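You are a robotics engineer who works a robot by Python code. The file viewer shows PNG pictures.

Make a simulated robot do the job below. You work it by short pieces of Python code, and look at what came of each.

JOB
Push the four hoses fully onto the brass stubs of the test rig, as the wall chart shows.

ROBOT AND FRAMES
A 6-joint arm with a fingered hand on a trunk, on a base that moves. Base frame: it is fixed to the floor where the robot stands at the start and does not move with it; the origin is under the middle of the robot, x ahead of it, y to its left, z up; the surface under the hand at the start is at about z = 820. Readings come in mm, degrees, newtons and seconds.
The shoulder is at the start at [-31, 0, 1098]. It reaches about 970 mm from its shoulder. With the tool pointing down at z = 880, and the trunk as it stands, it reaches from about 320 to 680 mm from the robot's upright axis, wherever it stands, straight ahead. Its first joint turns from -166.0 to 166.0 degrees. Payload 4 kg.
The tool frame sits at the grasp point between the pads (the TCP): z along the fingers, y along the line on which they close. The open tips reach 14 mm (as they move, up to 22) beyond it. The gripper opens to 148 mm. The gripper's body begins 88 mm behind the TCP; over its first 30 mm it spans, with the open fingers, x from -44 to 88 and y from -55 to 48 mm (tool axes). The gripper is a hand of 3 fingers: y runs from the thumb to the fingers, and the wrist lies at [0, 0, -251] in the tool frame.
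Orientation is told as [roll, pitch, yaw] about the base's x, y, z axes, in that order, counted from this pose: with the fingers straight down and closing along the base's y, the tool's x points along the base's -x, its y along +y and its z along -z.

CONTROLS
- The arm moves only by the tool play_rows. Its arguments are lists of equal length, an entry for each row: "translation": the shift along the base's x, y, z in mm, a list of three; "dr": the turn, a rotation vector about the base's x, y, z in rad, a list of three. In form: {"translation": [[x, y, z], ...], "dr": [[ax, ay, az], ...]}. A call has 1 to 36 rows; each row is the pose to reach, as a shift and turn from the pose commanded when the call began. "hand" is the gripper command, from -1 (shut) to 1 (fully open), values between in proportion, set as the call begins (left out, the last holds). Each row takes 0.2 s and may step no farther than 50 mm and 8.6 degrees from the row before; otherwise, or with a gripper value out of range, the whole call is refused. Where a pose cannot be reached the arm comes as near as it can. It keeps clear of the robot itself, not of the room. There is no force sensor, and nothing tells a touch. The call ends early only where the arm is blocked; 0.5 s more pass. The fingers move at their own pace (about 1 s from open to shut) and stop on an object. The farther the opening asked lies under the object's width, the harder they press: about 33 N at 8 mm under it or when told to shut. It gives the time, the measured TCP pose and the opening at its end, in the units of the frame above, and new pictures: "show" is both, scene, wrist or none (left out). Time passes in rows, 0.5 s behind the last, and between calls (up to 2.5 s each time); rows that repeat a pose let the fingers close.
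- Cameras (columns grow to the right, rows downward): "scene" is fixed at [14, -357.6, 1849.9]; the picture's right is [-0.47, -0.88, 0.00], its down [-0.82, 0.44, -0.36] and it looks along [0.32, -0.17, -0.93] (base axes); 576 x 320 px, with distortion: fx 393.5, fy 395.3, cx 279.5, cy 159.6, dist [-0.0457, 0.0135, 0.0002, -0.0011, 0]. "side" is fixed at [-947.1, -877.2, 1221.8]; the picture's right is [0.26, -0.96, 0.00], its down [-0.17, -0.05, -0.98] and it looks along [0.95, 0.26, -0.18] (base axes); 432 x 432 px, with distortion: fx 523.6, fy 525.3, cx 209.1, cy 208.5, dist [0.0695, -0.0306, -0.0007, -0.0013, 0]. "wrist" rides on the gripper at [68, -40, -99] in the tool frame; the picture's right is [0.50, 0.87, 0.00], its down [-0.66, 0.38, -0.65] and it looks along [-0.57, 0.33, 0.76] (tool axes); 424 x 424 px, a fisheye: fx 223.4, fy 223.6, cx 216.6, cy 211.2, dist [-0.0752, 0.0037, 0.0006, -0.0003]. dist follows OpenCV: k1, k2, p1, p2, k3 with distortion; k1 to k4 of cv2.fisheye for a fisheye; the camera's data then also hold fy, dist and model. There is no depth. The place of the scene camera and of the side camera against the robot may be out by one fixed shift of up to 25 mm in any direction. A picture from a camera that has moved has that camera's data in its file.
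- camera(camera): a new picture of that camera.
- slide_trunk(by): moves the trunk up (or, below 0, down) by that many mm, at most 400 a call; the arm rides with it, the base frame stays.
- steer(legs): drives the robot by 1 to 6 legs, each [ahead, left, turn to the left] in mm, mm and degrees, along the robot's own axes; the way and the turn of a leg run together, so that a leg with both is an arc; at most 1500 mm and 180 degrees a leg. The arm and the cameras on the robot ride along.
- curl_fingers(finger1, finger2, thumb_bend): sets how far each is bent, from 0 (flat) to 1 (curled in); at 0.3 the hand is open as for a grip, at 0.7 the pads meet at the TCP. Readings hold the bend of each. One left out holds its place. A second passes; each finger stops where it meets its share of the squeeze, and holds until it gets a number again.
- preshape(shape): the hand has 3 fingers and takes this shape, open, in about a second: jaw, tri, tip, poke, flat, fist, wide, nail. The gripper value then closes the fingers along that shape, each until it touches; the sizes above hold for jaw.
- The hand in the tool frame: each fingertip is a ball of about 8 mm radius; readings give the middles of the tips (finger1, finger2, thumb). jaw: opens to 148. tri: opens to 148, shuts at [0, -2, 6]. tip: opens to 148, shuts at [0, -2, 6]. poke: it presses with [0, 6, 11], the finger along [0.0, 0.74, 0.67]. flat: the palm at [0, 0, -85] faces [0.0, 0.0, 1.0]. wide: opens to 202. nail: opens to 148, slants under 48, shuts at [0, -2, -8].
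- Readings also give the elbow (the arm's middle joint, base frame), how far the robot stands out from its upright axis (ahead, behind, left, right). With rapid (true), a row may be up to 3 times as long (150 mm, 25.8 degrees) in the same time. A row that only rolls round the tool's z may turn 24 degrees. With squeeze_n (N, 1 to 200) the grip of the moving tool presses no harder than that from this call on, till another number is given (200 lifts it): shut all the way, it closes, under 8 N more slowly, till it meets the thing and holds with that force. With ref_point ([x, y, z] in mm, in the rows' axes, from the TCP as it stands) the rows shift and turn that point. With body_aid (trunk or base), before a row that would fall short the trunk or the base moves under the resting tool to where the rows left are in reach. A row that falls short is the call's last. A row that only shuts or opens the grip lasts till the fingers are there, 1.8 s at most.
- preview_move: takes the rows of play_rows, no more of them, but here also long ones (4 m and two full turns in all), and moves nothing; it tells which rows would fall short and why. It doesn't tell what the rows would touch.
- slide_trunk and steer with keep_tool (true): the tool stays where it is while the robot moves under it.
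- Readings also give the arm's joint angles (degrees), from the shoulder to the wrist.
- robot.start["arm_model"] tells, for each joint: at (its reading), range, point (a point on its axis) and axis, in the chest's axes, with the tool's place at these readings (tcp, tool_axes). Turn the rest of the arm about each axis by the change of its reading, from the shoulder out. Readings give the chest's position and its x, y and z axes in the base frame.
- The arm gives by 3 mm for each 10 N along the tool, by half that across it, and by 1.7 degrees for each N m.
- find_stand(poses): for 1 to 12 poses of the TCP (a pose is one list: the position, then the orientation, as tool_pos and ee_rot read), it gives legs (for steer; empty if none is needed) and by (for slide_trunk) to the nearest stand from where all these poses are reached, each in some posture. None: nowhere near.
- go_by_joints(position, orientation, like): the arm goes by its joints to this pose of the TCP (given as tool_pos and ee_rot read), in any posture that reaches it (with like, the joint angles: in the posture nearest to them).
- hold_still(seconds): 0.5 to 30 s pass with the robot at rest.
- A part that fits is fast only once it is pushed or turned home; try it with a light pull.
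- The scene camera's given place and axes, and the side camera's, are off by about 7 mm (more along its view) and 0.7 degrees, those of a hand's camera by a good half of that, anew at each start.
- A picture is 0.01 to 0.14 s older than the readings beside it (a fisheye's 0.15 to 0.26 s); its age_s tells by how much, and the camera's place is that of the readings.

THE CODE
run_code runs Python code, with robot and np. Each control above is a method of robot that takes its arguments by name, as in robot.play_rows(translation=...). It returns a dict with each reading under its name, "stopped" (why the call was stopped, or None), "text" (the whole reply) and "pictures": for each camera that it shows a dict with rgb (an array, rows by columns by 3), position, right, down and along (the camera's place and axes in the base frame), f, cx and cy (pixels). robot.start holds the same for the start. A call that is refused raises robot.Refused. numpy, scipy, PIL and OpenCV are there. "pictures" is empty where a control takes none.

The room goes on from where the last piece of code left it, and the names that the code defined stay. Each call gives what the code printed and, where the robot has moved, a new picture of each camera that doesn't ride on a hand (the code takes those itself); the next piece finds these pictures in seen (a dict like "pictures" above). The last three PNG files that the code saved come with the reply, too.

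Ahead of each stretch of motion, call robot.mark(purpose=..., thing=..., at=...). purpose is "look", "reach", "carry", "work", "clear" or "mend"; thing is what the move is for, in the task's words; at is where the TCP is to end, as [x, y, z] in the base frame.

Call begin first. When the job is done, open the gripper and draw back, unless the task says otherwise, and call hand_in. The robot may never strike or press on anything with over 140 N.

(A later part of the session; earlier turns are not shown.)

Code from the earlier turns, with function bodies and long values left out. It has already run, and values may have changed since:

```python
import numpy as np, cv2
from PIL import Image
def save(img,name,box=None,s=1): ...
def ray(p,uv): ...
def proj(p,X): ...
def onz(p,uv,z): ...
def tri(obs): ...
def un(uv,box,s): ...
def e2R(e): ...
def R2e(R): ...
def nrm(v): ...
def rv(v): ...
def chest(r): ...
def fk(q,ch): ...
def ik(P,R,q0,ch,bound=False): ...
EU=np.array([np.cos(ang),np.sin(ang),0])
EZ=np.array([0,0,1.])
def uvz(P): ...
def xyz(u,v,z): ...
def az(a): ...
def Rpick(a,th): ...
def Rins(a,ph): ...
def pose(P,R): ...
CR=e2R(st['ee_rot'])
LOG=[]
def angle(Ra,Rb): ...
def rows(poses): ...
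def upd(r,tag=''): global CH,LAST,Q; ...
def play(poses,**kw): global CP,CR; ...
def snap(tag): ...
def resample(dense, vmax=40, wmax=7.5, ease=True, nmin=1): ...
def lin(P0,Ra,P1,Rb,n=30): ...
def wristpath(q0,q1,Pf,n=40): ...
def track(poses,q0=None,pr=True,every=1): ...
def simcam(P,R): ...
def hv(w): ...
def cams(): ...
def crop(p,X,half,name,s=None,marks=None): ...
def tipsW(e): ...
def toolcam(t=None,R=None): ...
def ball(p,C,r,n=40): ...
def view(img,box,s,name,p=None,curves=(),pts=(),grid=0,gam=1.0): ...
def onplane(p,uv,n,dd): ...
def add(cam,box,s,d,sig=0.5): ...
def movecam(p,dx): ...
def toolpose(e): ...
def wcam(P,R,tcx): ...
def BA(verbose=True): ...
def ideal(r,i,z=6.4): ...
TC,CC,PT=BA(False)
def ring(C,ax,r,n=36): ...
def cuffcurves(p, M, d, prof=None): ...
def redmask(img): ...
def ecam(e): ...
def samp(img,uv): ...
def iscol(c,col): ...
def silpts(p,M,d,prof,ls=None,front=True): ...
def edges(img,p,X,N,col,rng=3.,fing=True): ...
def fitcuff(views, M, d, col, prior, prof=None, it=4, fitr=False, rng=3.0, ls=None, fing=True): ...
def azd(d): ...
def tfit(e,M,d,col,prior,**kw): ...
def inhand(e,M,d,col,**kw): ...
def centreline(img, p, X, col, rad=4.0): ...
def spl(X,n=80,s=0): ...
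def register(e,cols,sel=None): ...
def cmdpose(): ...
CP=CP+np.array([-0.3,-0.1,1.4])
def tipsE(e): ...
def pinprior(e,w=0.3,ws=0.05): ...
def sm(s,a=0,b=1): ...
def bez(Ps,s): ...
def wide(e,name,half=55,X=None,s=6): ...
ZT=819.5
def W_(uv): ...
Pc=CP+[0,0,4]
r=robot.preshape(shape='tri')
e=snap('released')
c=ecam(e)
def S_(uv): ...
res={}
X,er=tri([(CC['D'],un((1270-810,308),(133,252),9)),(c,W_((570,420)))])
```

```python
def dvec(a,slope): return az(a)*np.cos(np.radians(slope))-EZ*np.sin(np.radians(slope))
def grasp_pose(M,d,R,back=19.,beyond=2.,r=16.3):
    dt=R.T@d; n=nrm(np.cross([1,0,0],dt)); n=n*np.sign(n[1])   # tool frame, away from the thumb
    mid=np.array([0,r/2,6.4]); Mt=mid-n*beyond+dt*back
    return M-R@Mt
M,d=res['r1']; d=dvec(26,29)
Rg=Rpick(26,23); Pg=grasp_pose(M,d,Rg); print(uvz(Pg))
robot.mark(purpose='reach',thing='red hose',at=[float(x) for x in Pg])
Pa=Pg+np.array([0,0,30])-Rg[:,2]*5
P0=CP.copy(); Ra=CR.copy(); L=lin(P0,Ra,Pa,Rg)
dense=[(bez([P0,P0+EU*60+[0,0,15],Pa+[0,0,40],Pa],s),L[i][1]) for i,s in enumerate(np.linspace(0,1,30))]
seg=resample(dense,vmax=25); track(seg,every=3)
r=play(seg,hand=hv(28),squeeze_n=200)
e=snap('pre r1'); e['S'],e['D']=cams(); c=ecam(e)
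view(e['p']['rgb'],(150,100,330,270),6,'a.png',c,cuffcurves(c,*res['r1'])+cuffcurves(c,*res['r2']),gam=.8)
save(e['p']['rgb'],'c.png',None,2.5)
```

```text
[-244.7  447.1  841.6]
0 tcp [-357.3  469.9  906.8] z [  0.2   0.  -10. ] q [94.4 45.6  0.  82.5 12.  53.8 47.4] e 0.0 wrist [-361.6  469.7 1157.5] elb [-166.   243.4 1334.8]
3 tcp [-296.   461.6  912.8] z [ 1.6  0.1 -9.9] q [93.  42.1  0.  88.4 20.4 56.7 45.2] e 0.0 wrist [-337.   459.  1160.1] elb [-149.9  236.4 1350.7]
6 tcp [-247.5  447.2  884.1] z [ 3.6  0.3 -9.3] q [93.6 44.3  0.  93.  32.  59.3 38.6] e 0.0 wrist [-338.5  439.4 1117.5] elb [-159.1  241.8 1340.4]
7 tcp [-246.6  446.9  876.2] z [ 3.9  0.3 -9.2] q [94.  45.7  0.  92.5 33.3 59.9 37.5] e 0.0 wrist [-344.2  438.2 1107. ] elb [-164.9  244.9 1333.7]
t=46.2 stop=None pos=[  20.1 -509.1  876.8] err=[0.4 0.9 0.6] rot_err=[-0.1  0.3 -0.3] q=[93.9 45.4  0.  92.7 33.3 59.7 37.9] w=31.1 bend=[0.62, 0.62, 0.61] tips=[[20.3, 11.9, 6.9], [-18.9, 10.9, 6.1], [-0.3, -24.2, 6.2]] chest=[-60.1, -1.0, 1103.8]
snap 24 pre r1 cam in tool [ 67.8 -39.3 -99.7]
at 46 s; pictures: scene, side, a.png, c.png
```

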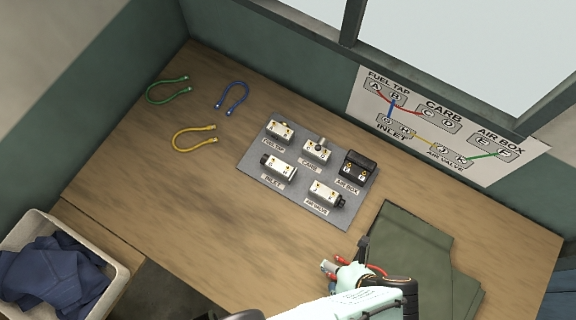

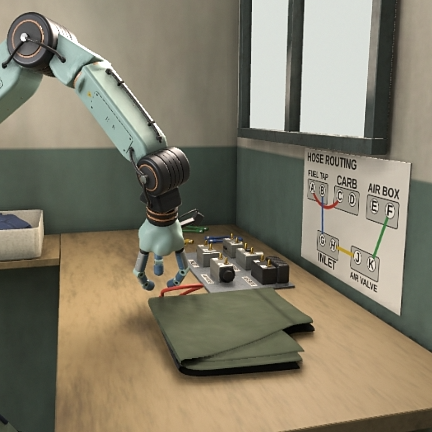

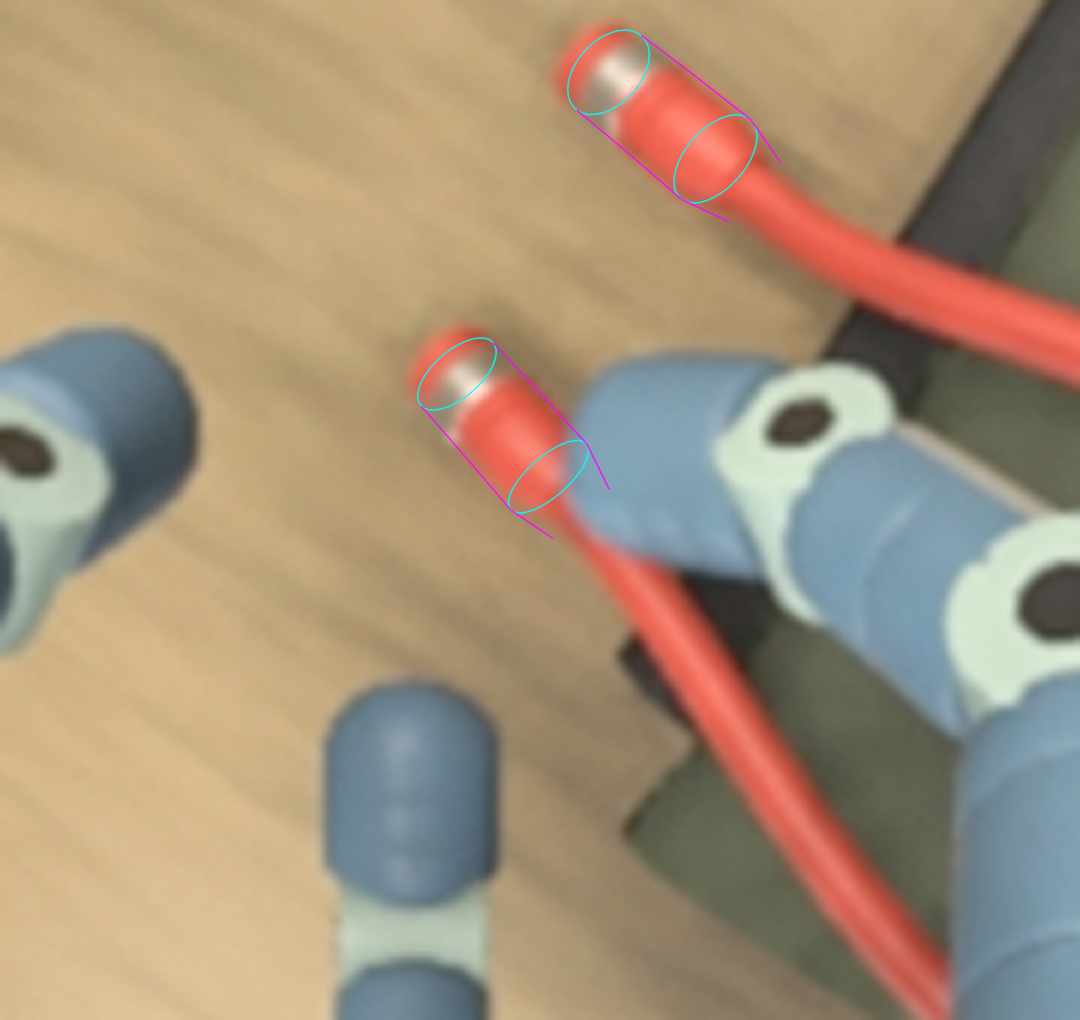

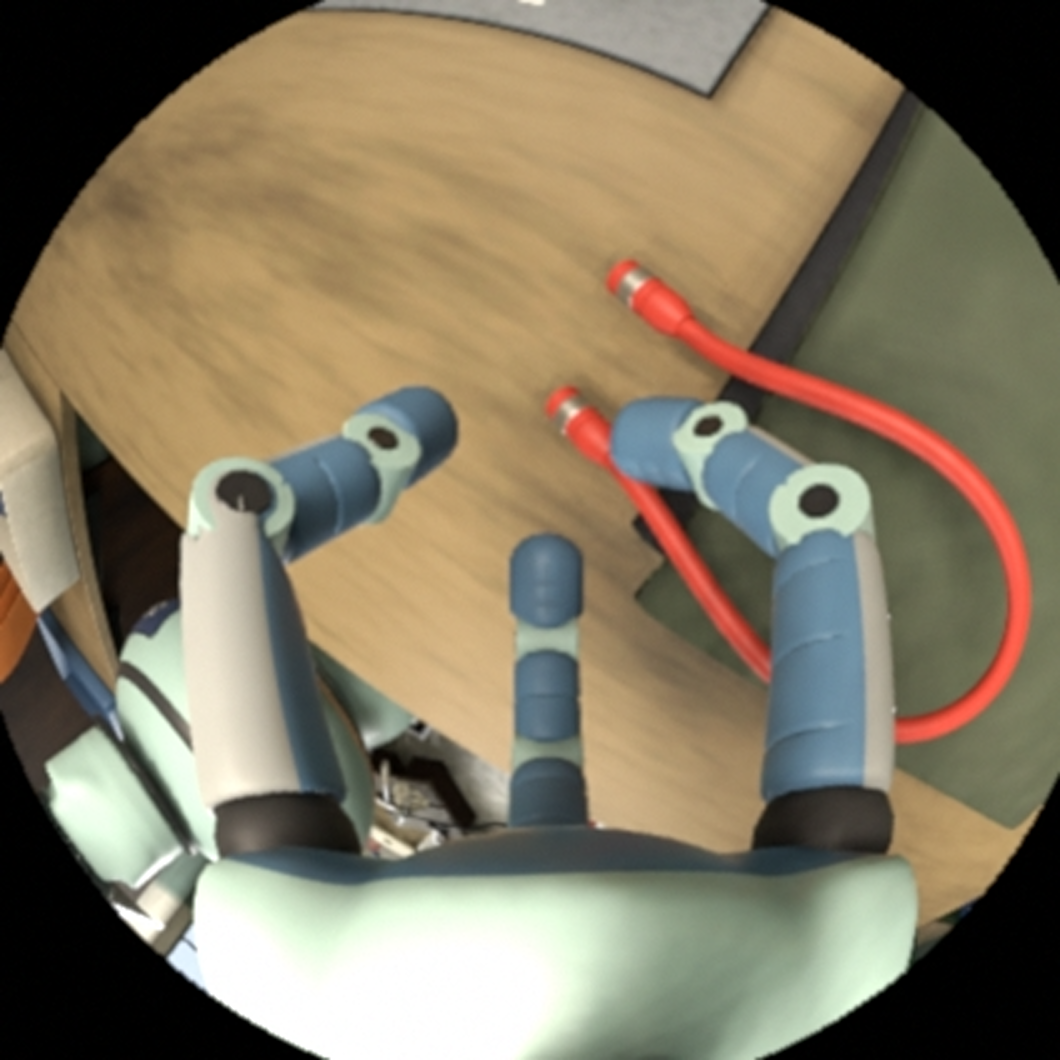

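```python
V=[(LOG[i]['p']['rgb'],ecam(LOG[i])) for i in (23,24)]
for k in ('r2','r1'):
    M,d=res[k]
    M,d,E=fitcuff(V,M+[1.5,1,0],d,'r',lambda M_,d_:[0.],it=5)
    print(k,'two views',uvz(M),'az %.1f slope %.1f'%(azd(d),np.degrees(np.arcsin(-d[2])))); res[k+'b']=(M,d)
    M,d,E=fitcuff(V[1:],M,d,'r',lambda M_,d_:[(M_[2]-824.5)/.1,(d_[2]-d[2])/.02])
    print(k,'last view',uvz(M),'az %.1f slope %.1f'%(azd(d),np.degrees(np.arcsin(-d[2])))); res[k]=(M,d)
c=V[1][1]
view(e['p']['rgb'],(205,95,305,205),10,'a.png',c,cuffcurves(c,*res['r1'])+cuffcurves(c,*res['r2']),gam=1);
```

```text
fit: edges [24, 27] rms 0.42 px r 6.30
r2 two views [-227.8  492.5  820.3] az 29.7 slope 36.9
fit: edges [25] rms 0.31 px r 6.30
r2 last view [-228.5  493.2  824.5] az 29.0 slope 36.5
fit: edges [25, 27] rms 0.60 px r 6.30
r1 two views [-230.4  446.2  819.5] az 34.8 slope 40.0
fit: edges [26] rms 0.74 px r 6.30
r1 last view [-231.1  448.4  824.5] az 33.5 slope 38.9
at 46 s; pictures: a.png
```

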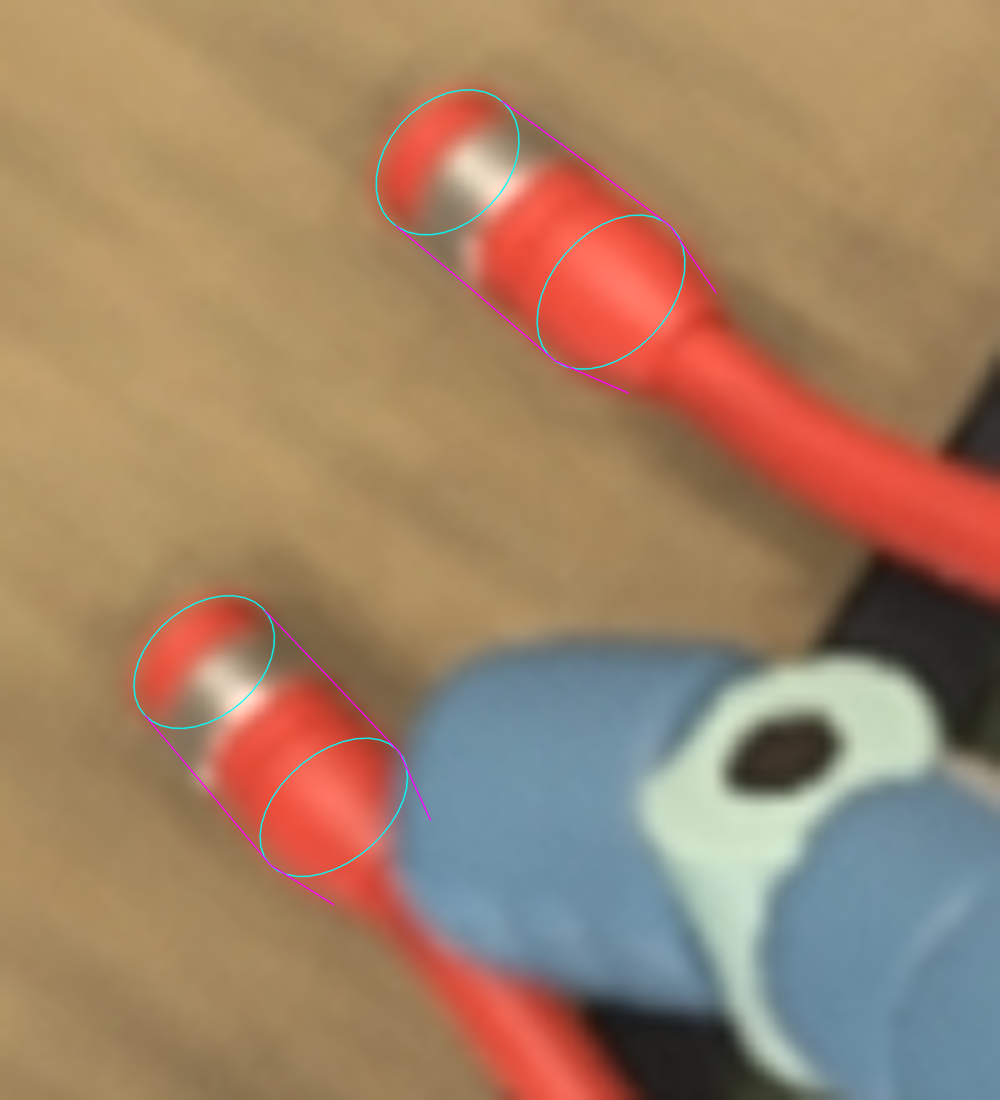

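```python
ZT=817.8
M,d=res['r1b']
M,d,E=fitcuff(V[1:],M+[0,0,3],d,'r',lambda M_,d_:[(M_[2]-822.6)/.1,(d_[2]+np.sin(np.radians(38)))/.01],ls=[0.8,2.,11.5,13,14.5,16,17.5])
print(uvz(M),azd(d))
Pe,Re=toolpose(e); OFF=CP-Pe; print(OFF)
Rg=Rpick(30,11); Pg=grasp_pose(M,dvec(31,38),Rg,back=19,beyond=3.2)+OFF*.6; print(uvz(Pg))
P0=CP.copy(); L=lin(P0,CR,Pg,Rg,7)
seg=[(bez([P0,Pg+[0,0,22],Pg],s),lin(P0,CR,Pg,Rg,101)[int(100*min(1,s*1.5))][1]) for s in (.2,.45,.7,.88,1)]
r=play(seg)
e=snap('at r1'); c=ecam(e); print(uvz(toolpose(e)[0]))
view(e['p']['rgb'],(160,110,320,250),8,'a.png',c,cuffcurves(c,M,d),gam=1);
```

```text
fit: edges [19] rms 0.21 px r 6.30
[-230.7  447.6  822.6] 33.8478603095202
[-0.3 -0.6 -1. ]
[-241.2  447.8  839. ]
t=47.5 stop=None pos=[  25.6 -508.5  841.3] err=[ 0.8 -0.4  2.3] rot_err=[ 0.  -0.2  0. ] q=[88.3 44.7  0.  97.3 26.3 46.3 41.5] w=27.5 bend=[0.63, 0.63, 0.63] tips=[[19.0, 11.0, 5.5], [-18.9, 10.9, 6.1], [0.1, -22.2, 5.7]] chest=[-60.2, -1.1, 1103.8]
snap 25 at r1 cam in tool [ 68.1 -38.7 -98.4]
[-241.3  449.1  841. ]
at 48 s; pictures: scene, side, a.png
```

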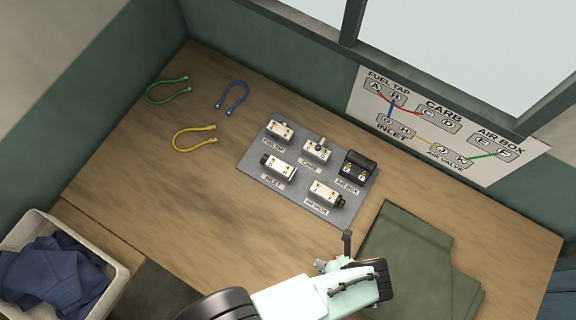

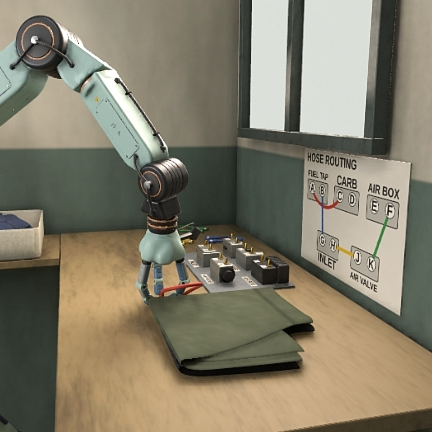

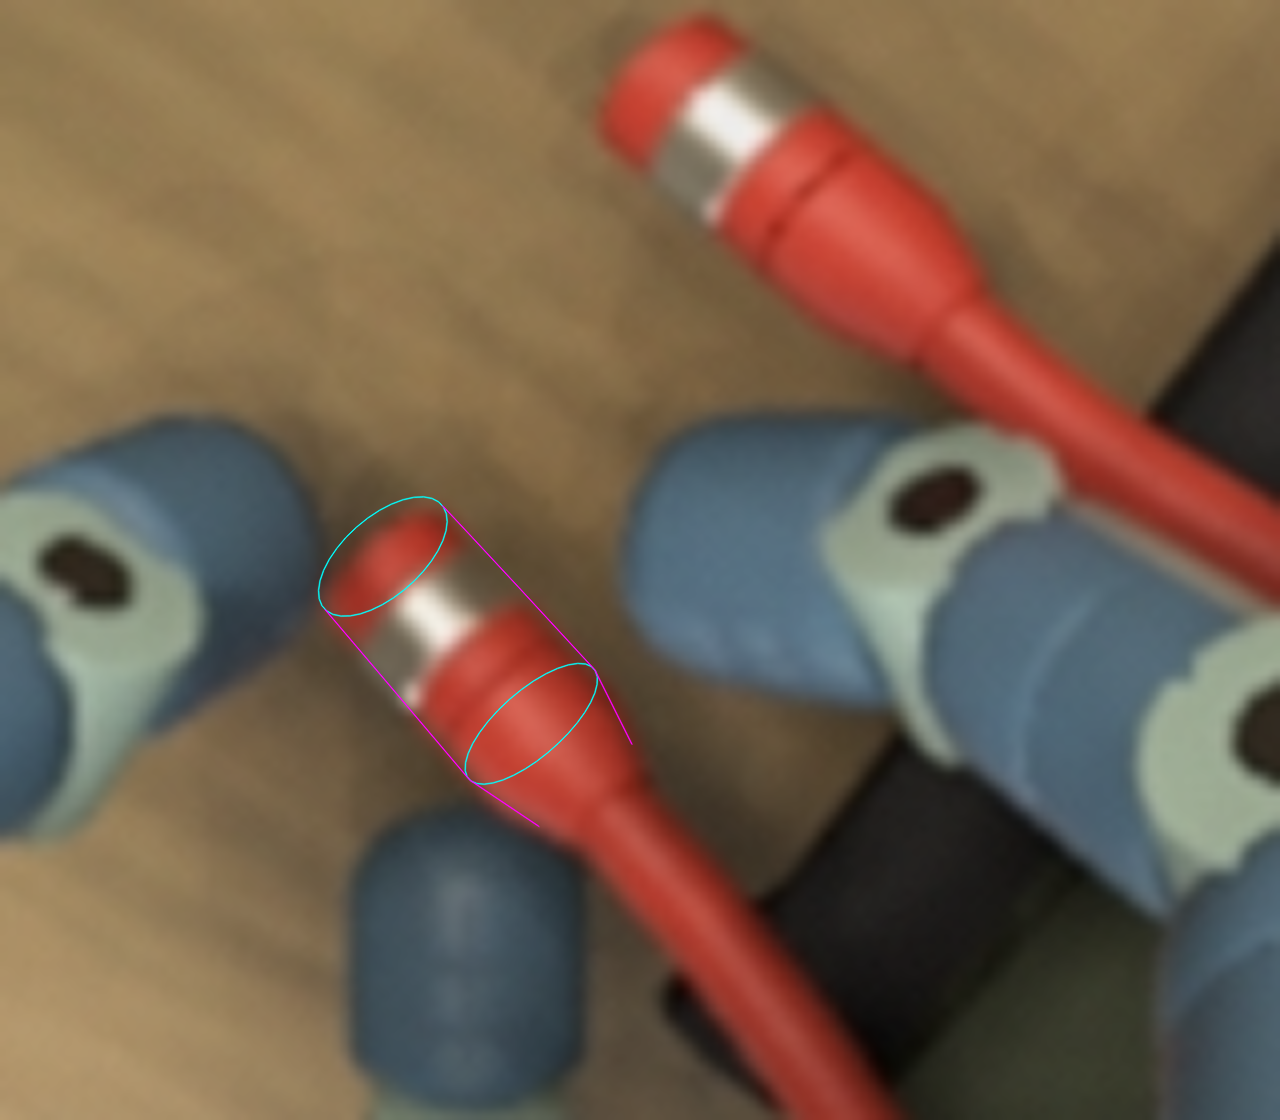

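```python
Pe,Re=toolpose(e)
def report(Mt,dt,r=16.3):
    n=nrm(np.cross([1,0,0],dt)); n=n*np.sign(n[1]); mid=np.array([0,r/2,6.4]); q=Mt-mid; l=q@dt; ax=Mt-dt*l
    print('mouth',Mt,'phi %.1f side %.1f back %.1f beyond %.1f x %.1f'%(np.degrees(np.arctan2(-dt[1],dt[2])),np.degrees(np.arcsin(dt[0])),l,-q@n,ax[0]))
for z in (821,823,825):
    Mx,dx,E=fitcuff([(e['p']['rgb'],c)],M+[-1.5,-1,z-M[2]],d,'r',lambda M_,d_:[(M_[2]-z)/.1,(d_[2]+np.sin(np.radians(38)))/.02])
    report(Re.T@(Mx-Pe),Re.T@dx)
V=[(LOG[i]['p']['rgb'],ecam(LOG[i])) for i in (23,24,25)]
for k in ('r1','r2'):
    Mx,dx,E=fitcuff(V,*res[k+'b'],'r',lambda M_,d_:[0.],rng=4); print(k,uvz(Mx),azd(dx),np.degrees(np.arcsin(-dx[2])))
```

```text
fit: edges [29] rms 0.35 px r 6.30
mouth [-3.4 -5.2 21.4] phi 40.2 side -4.2 back 20.3 beyond 0.5 x -1.9
fit: edges [29] rms 0.21 px r 6.30
mouth [-2.3 -5.8 19.5] phi 40.9 side -3.8 back 19.1 beyond 1.9 x -1.0
fit: edges [29] rms 0.21 px r 6.30
mouth [-1.2 -6.4 17.6] phi 41.8 side -3.5 back 18.1 beyond 3.4 x -0.1
fit: edges [25, 23, 29] rms 0.62 px r 6.30
r1 [-231.3  447.3  823.1] 32.21760244061531 33.99829399499013
fit: edges [25, 25, 29] rms 0.51 px r 6.30
r2 [-228.9  492.8  823.3] 30.057567080233408 33.01190914970747
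at 48 s; pictures: none, as the robot has not moved
```

```python
r=play([(CP+[0,0,-1.6]-CR[:,0]*0.8,CR)])
r=play([(CP,CR)],hand=hv(8),squeeze_n=20)
e=snap('grip r1'); c=ecam(e); print(uvz(toolpose(e)[0]))
view(e['p']['rgb'],(160,110,320,250),8,'a.png',gam=1);
```

```text
t=48.4 stop=None pos=[  24.  -507.9  838.9] err=[-0.4 -0.5  1.5] rot_err=[ 0.  -0.2  0. ] q=[88.4 44.7  0.  97.8 26.5 45.9 41.2] w=27.5 bend=[0.63, 0.63, 0.63] tips=[[19.0, 11.0, 5.5], [-18.9, 10.9, 6.1], [0.1, -22.2, 5.7]] chest=[-60.2, -1.1, 1103.8]
t=49.5 stop=None pos=[  24.  -508.1  838.9] err=[-0.4 -0.7  1.5] rot_err=[ 0.  -0.2  0. ] q=[88.4 44.7  0.  97.7 26.5 45.9 41.2] w=14.7 bend=[0.68, 0.68, 0.66] tips=[[11.5, 5.8, 4.3], [-12.3, 5.4, 5.3], [0.1, -12.6, 3.4]] chest=[-60.2, -1.1, 1103.7]
snap 26 grip r1 cam in tool [  65.9  -39.8 -100.2]
[-241.9  447.   839.5]
at 50 s; pictures: scene, side, a.png
```

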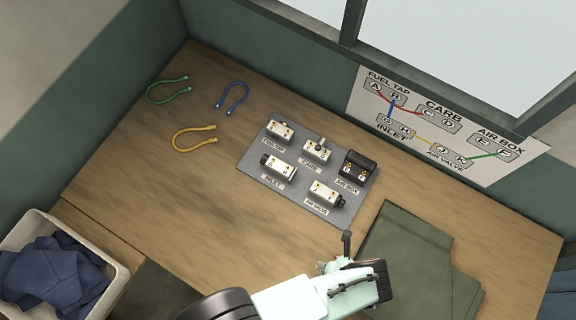

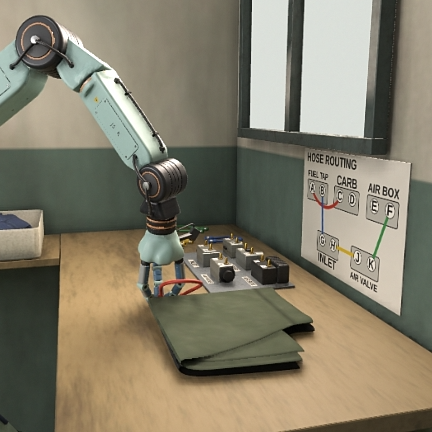

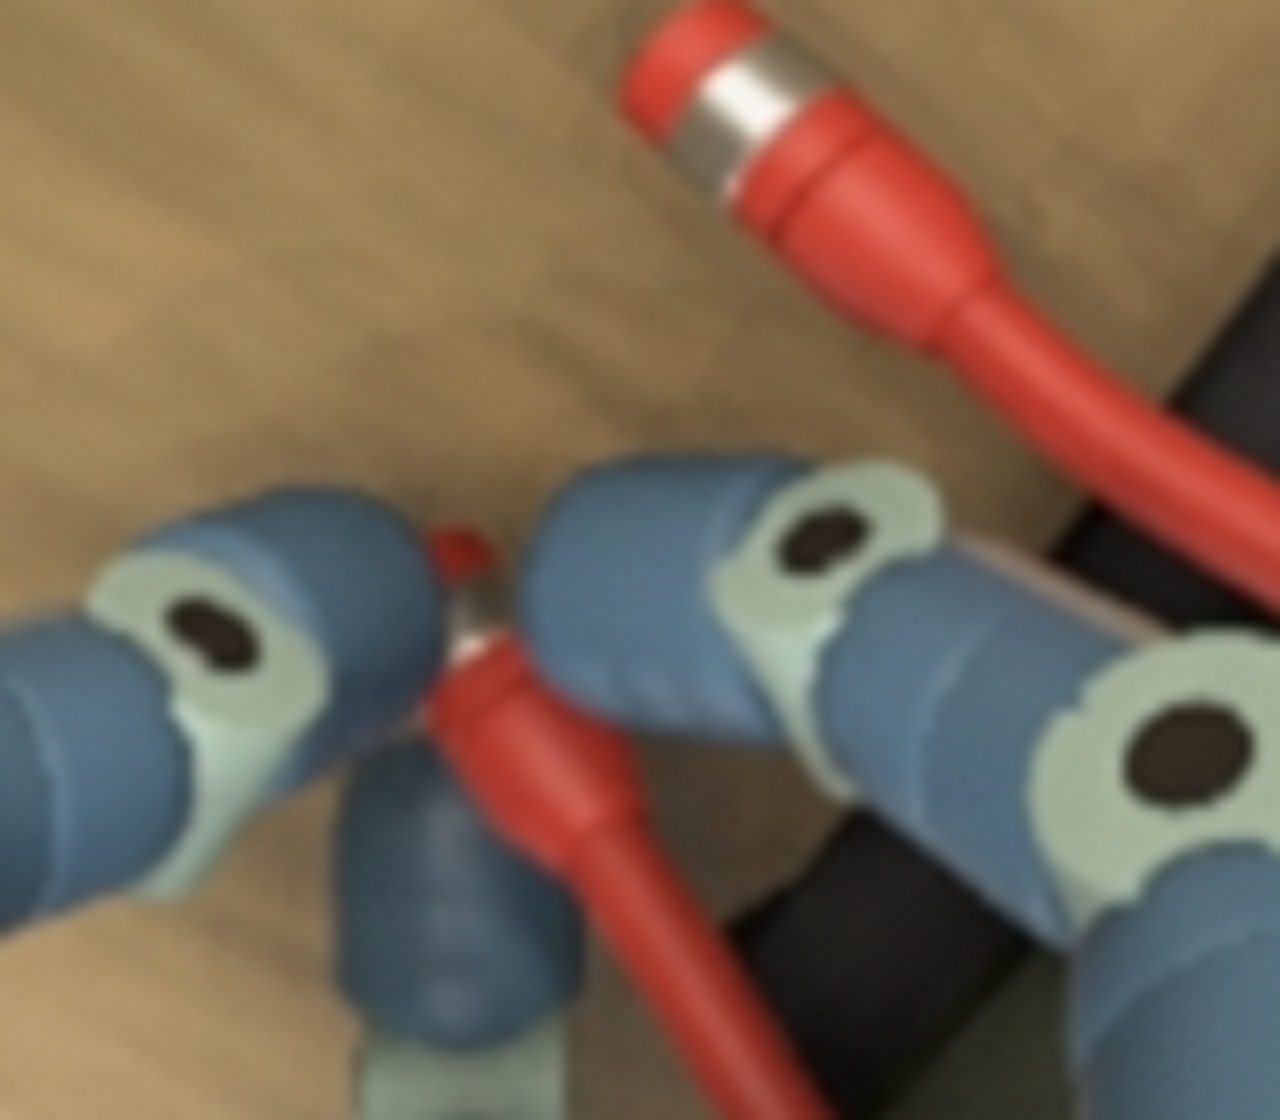

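```python
robot.mark(purpose='carry',thing='red hose',at=[float(x) for x in PT['C']+[0,0,15]])
r=play([(CP+[0,0,z]+EU*z*.2,CR) for z in (4,14,30,44,50)])
e=snap('lift3 r1'); e['S'],e['D']=cams()
view(e['p']['rgb'],(160,110,320,250),8,'a.png',gam=1)
wide(e,'b.png',45,s=9); save(e['p']['rgb'],'c.png',None,2)
```

```text
t=51.4 stop=None pos=[  32.6 -501.9  887.6] err=[-0.3  0.3  0.2] rot_err=[-0.1 -0.3  0. ] q=[88.3 38.9  0.  98.5 24.6 50.4 44.2] w=11.1 bend=[0.68, 0.68, 0.68] tips=[[10.7, 6.1, 4.7], [-11.4, 5.2, 5.0], [-0.1, -8.1, 3.9]] chest=[-60.2, -1.1, 1103.8]
snap 27 lift3 r1 cam in tool [ 69.5 -39.  -98.9]
S box (285, 228) s 9
D box (114, 230) s 9
at 52 s; pictures: scene, side, a.png, b.png, c.png
```

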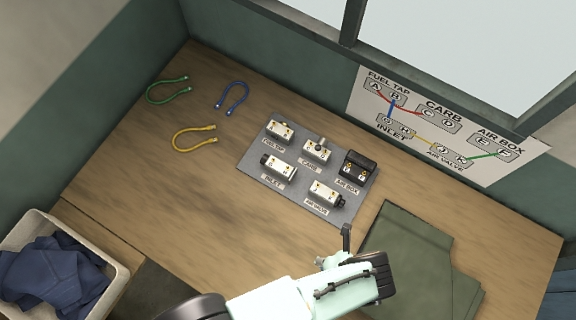

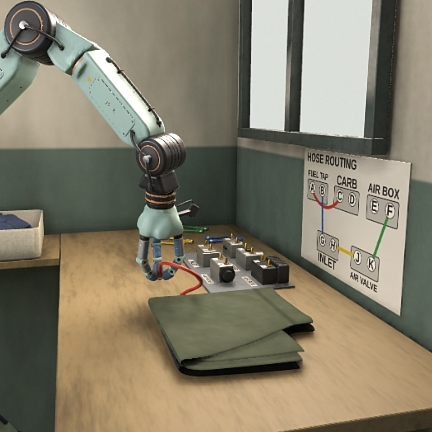

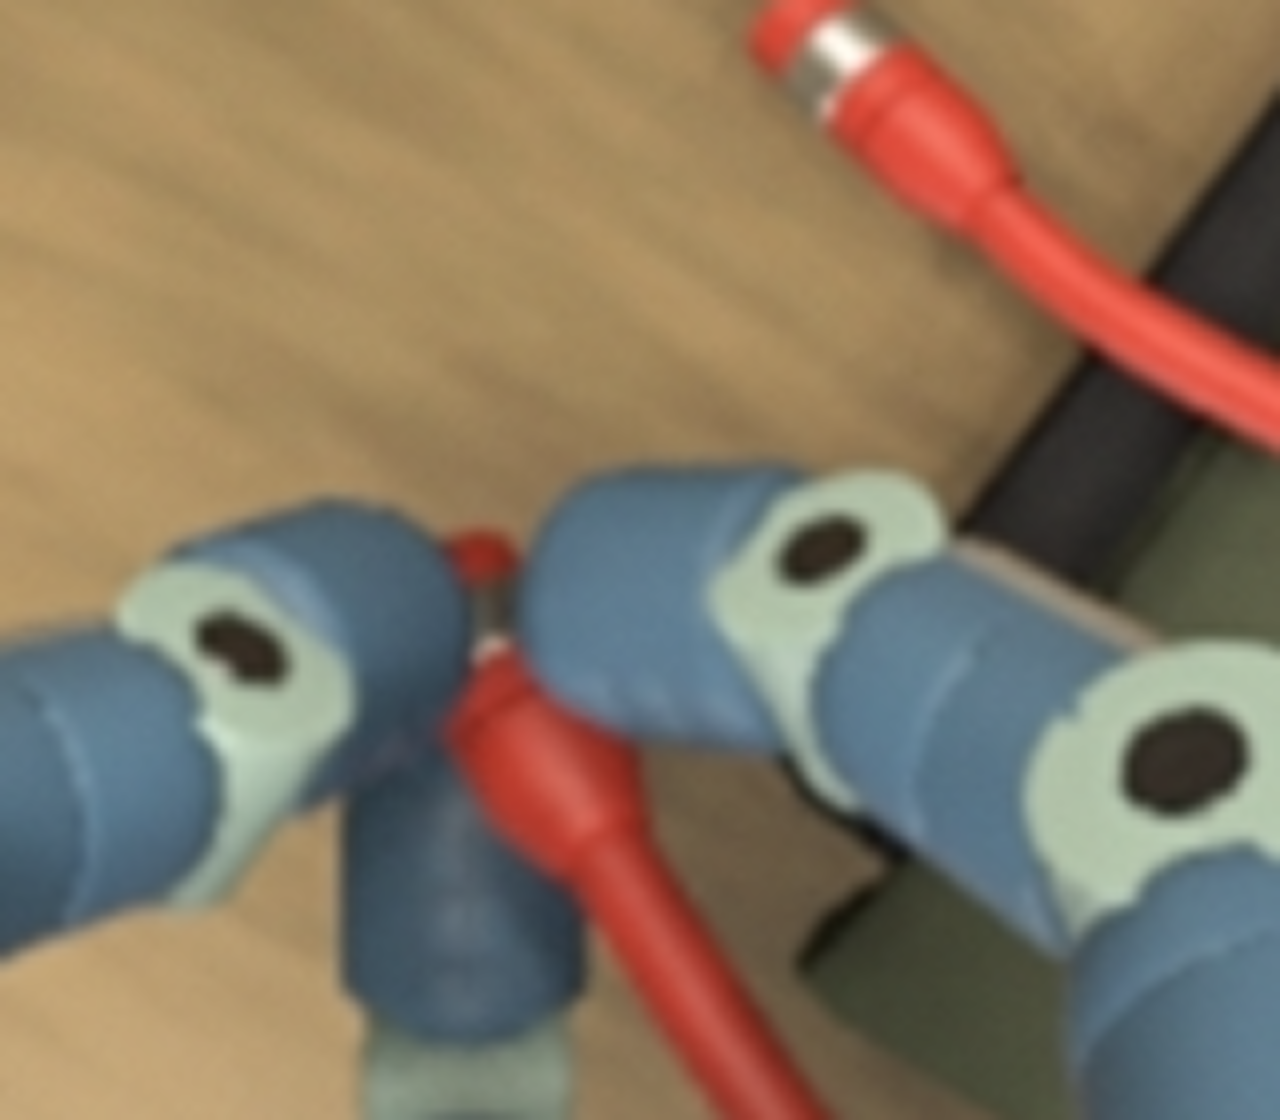

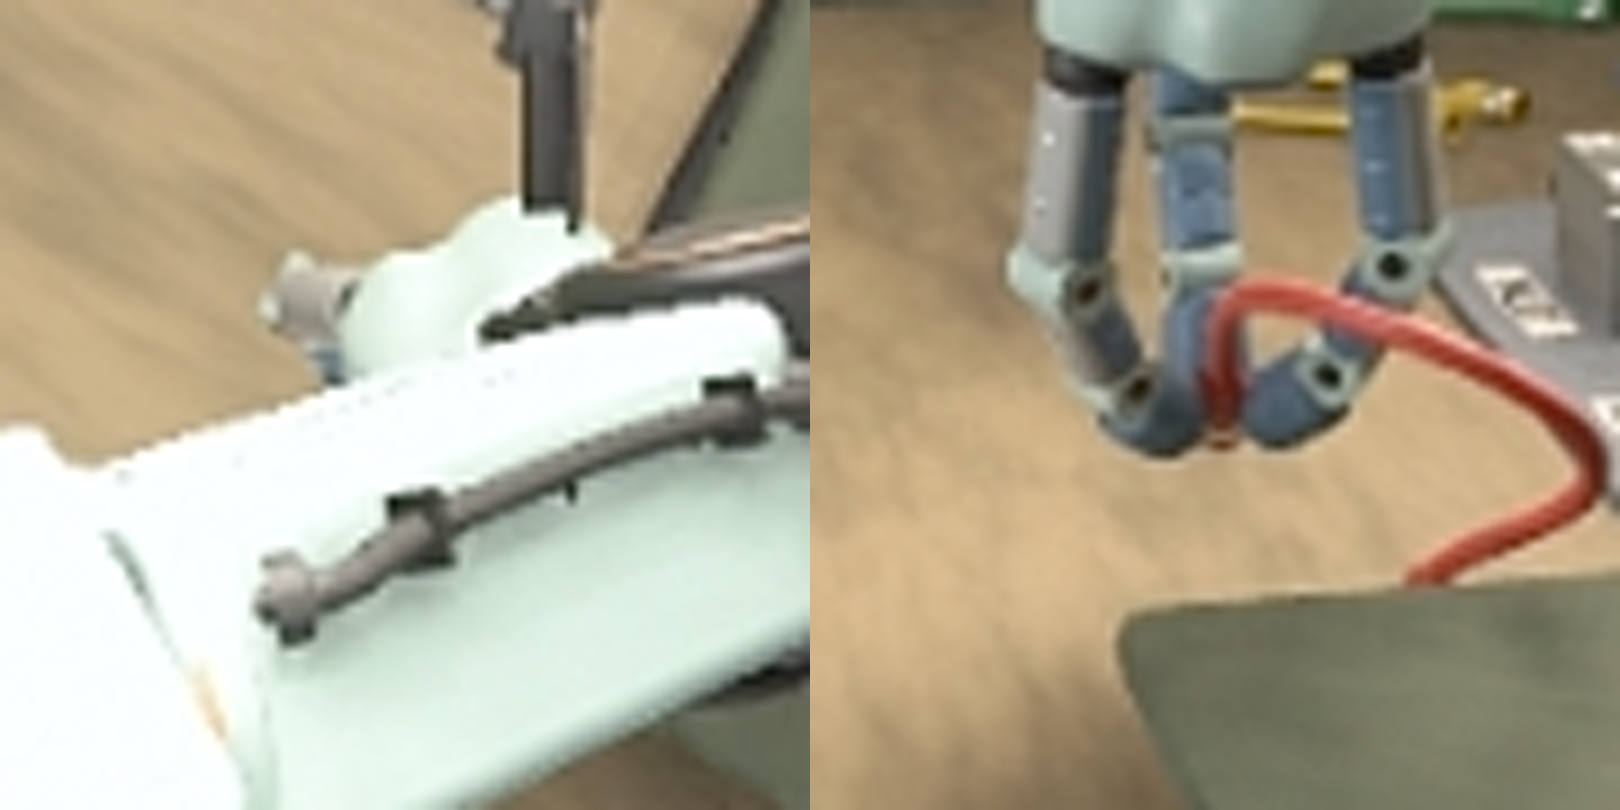

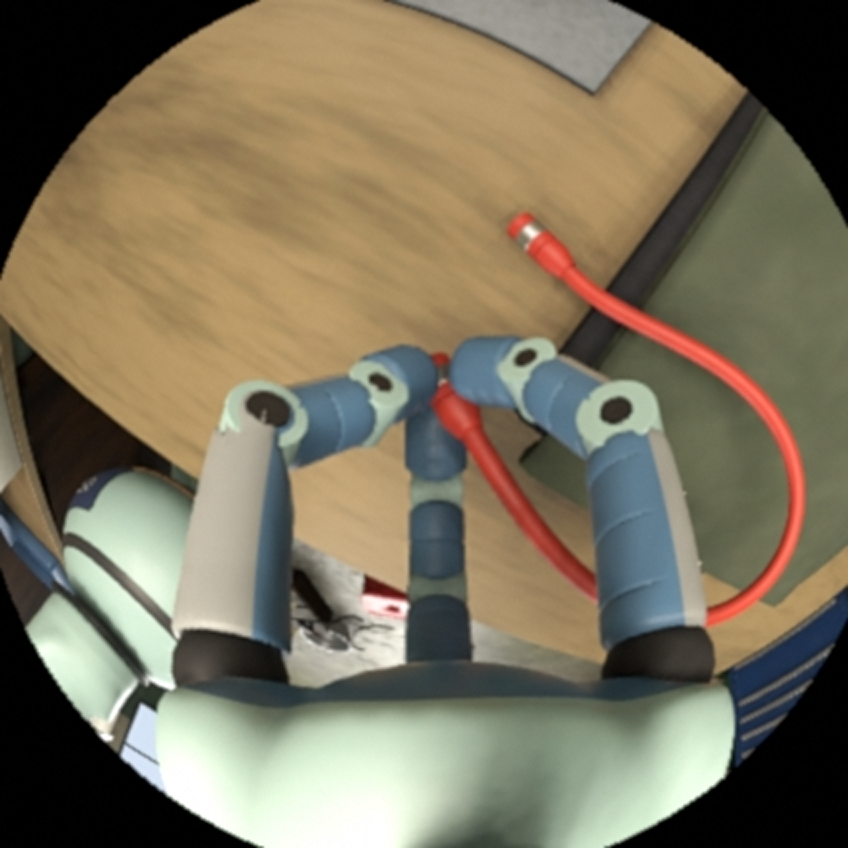

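```python
r=robot.curl_fingers(finger1=0.71,finger2=0.71,thumb_bend=0.68); upd(r)
e=snap('wedge r1'); e['S'],e['D']=cams()
a=view(LOG[27]['p']['rgb'],(180,160,280,260),8,None); b=view(e['p']['rgb'],(180,160,280,260),8,None)
Image.fromarray(np.hstack([a,b])).save('a.png')
```

```text
t=53.0 stop=None pos=[  32.5 -501.9  887.3] err=[-0.4  0.3 -0.1] rot_err=[ 0.  -0.2  0. ] q=[88.3 39.   0.  98.5 24.6 50.4 44.2] w=5.3 bend=[0.67, 0.66, 0.68] tips=[[10.6, 4.7, 8.5], [-10.7, 4.7, 9.2], [-0.1, -13.1, 6.6]] chest=[-60.2, -1.1, 1103.8]
snap 28 wedge r1 cam in tool [ 69.4 -39.1 -99.2]
at 53 s; pictures: scene, side, a.png
```

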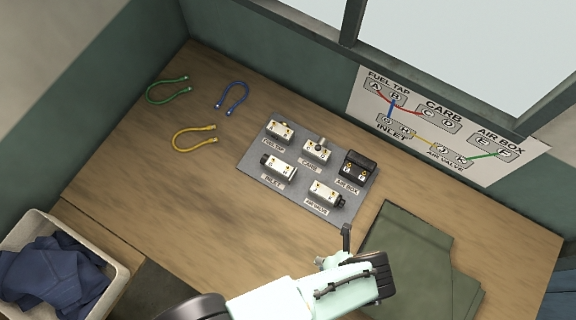

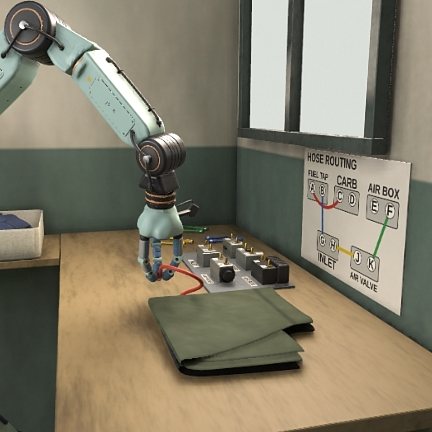

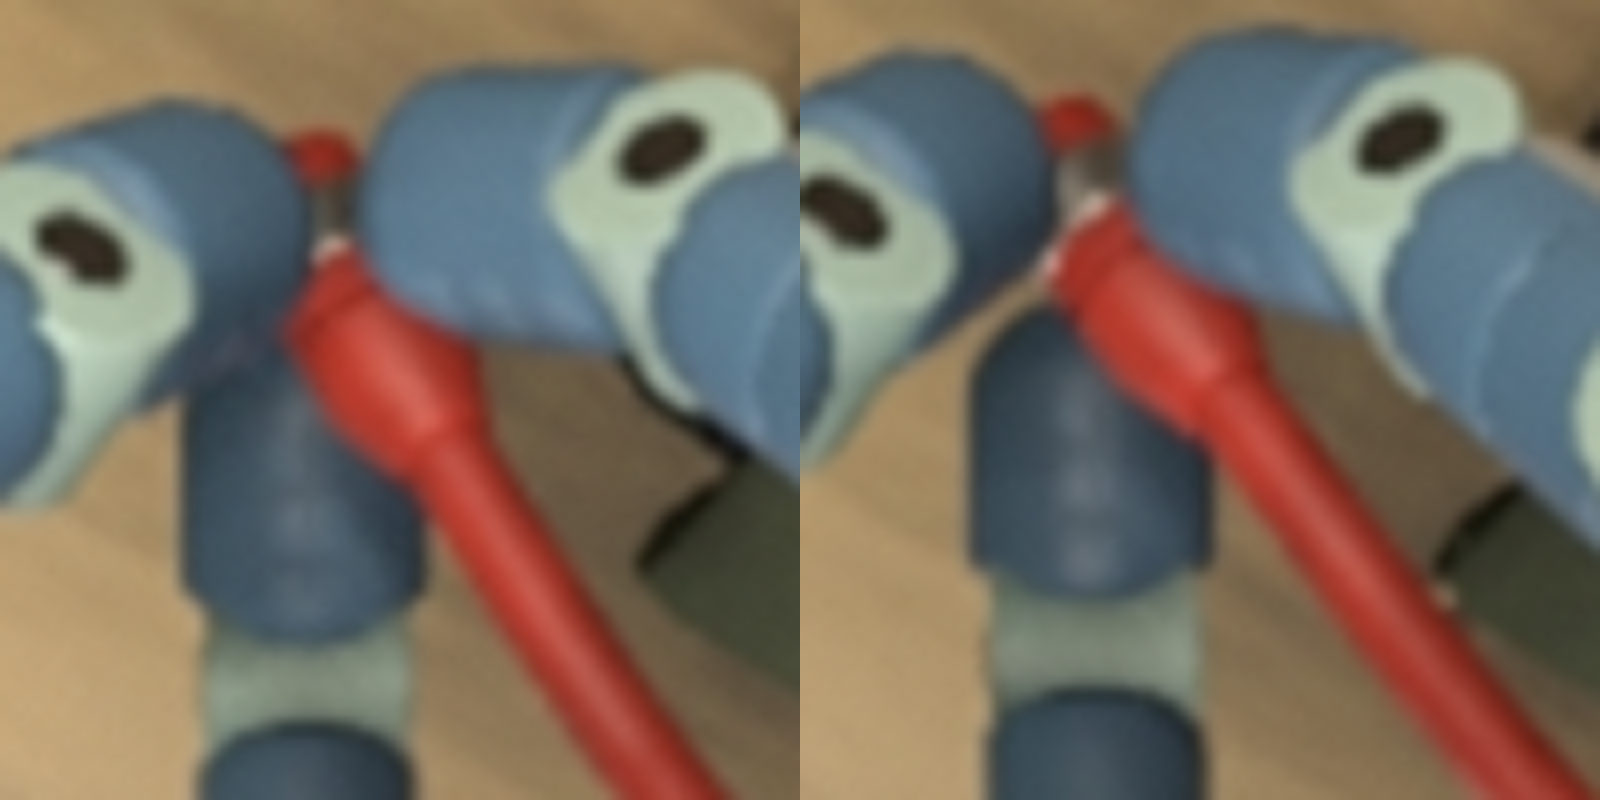

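```python
P0=CP.copy(); Pm=xyz(-40,560,1010)
dense=[(bez([P0,P0+[0,0,130],xyz(-130,480,1020),Pm],s),Rpick(30+91*sm(s,0.1,1),11-36*sm(s,0.1,1))) for s in np.linspace(0,1,40)]
seg=resample(dense,vmax=28,wmax=7); print(len(seg)); track(seg,every=3)
r=play(seg)
e=snap('carry r1'); e['S'],e['D']=cams()
view(e['p']['rgb'],(160,110,320,250),8,'a.png',gam=.8)
wide(e,'b.png',62,s=6); save(e['p']['rgb'],'c.png',None,2.5)
```

```text
19
0 tcp [-231.   447.1  896.9] z [ 1.9  0.  -9.8] q [88.3 38.   0.  98.7 24.  51.1 44.7] e 0.0 wrist [-278.8  446.2 1143. ] elb [-118.8  233.4 1366.6]
3 tcp [-212.8  453.9  964.7] z [ 1.4 -0.2 -9.9] q [85.9 30.7  0.  97.1 18.5 57.5 45.5] e 0.0 wrist [-247.6  457.8 1213. ] elb [ -88.6  208.4 1395.7]
6 tcp [-185.8  465.6  992.4] z [  0.1  -0.  -10. ] q [80.  25.5  0.  98.6 11.1 55.2 37.2] e 0.0 wrist [-188.   466.6 1243. ] elb [ -55.1  193.  1411.5]
9 tcp [-158.2  479.2 1005.3] z [-0.9  0.8 -9.9] q [ 74.9  20.9   0.  102.7   6.8  48.2  26.1] e 0.0 wrist [-136.5  458.  1254.2] elb [ -29.4  174.4 1424.4]
12 tcp [-126.8  496.8 1011.9] z [-1.1  2.2 -9.7] q [ 70.9  17.2   0.  107.6   7.1  38.5  10.9] e 0.0 wrist [ -98.6  441.  1254.7] elb [ -12.   156.1 1434.1]
15 tcp [ -84.   524.9 1013.4] z [-0.5  3.7 -9.3] q [ 67.5  15.8   0.  110.7  16.3  28.9 -11.7] e 0.0 wrist [ -71.2  432.1 1245.9] elb [  -1.8  149.8 1436.6]
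18 tcp [ -40.  560. 1010.] z [-0.   4.2 -9.1] q [ 63.1  18.5   0.  107.2  20.1  26.4 -18.3] e 0.0 wrist [ -39.8  454.1 1237.2] elb [   6.5  166.6 1427.2]
t=57.4 stop=None pos=[ 255.2 -502.4 1009.5] err=[ 0.2 -2.2 -0.5] rot_err=[-0.1  0.   0.3] q=[ 63.2  18.7   0.  106.7  20.   26.6 -18.5] w=5.4 bend=[0.67, 0.66, 0.68] tips=[[11.7, 4.4, 9.5], [-10.7, 4.7, 9.2], [-0.2, -13.0, 6.2]] chest=[-60.3, -1.1, 1103.7]
snap 29 carry r1 cam in tool [  67.7  -40.5 -100.3]
S box (225, 115) s 6
D box (129, 138) s 6
at 59 s; pictures: scene, side, a.png, b.png, c.png
```

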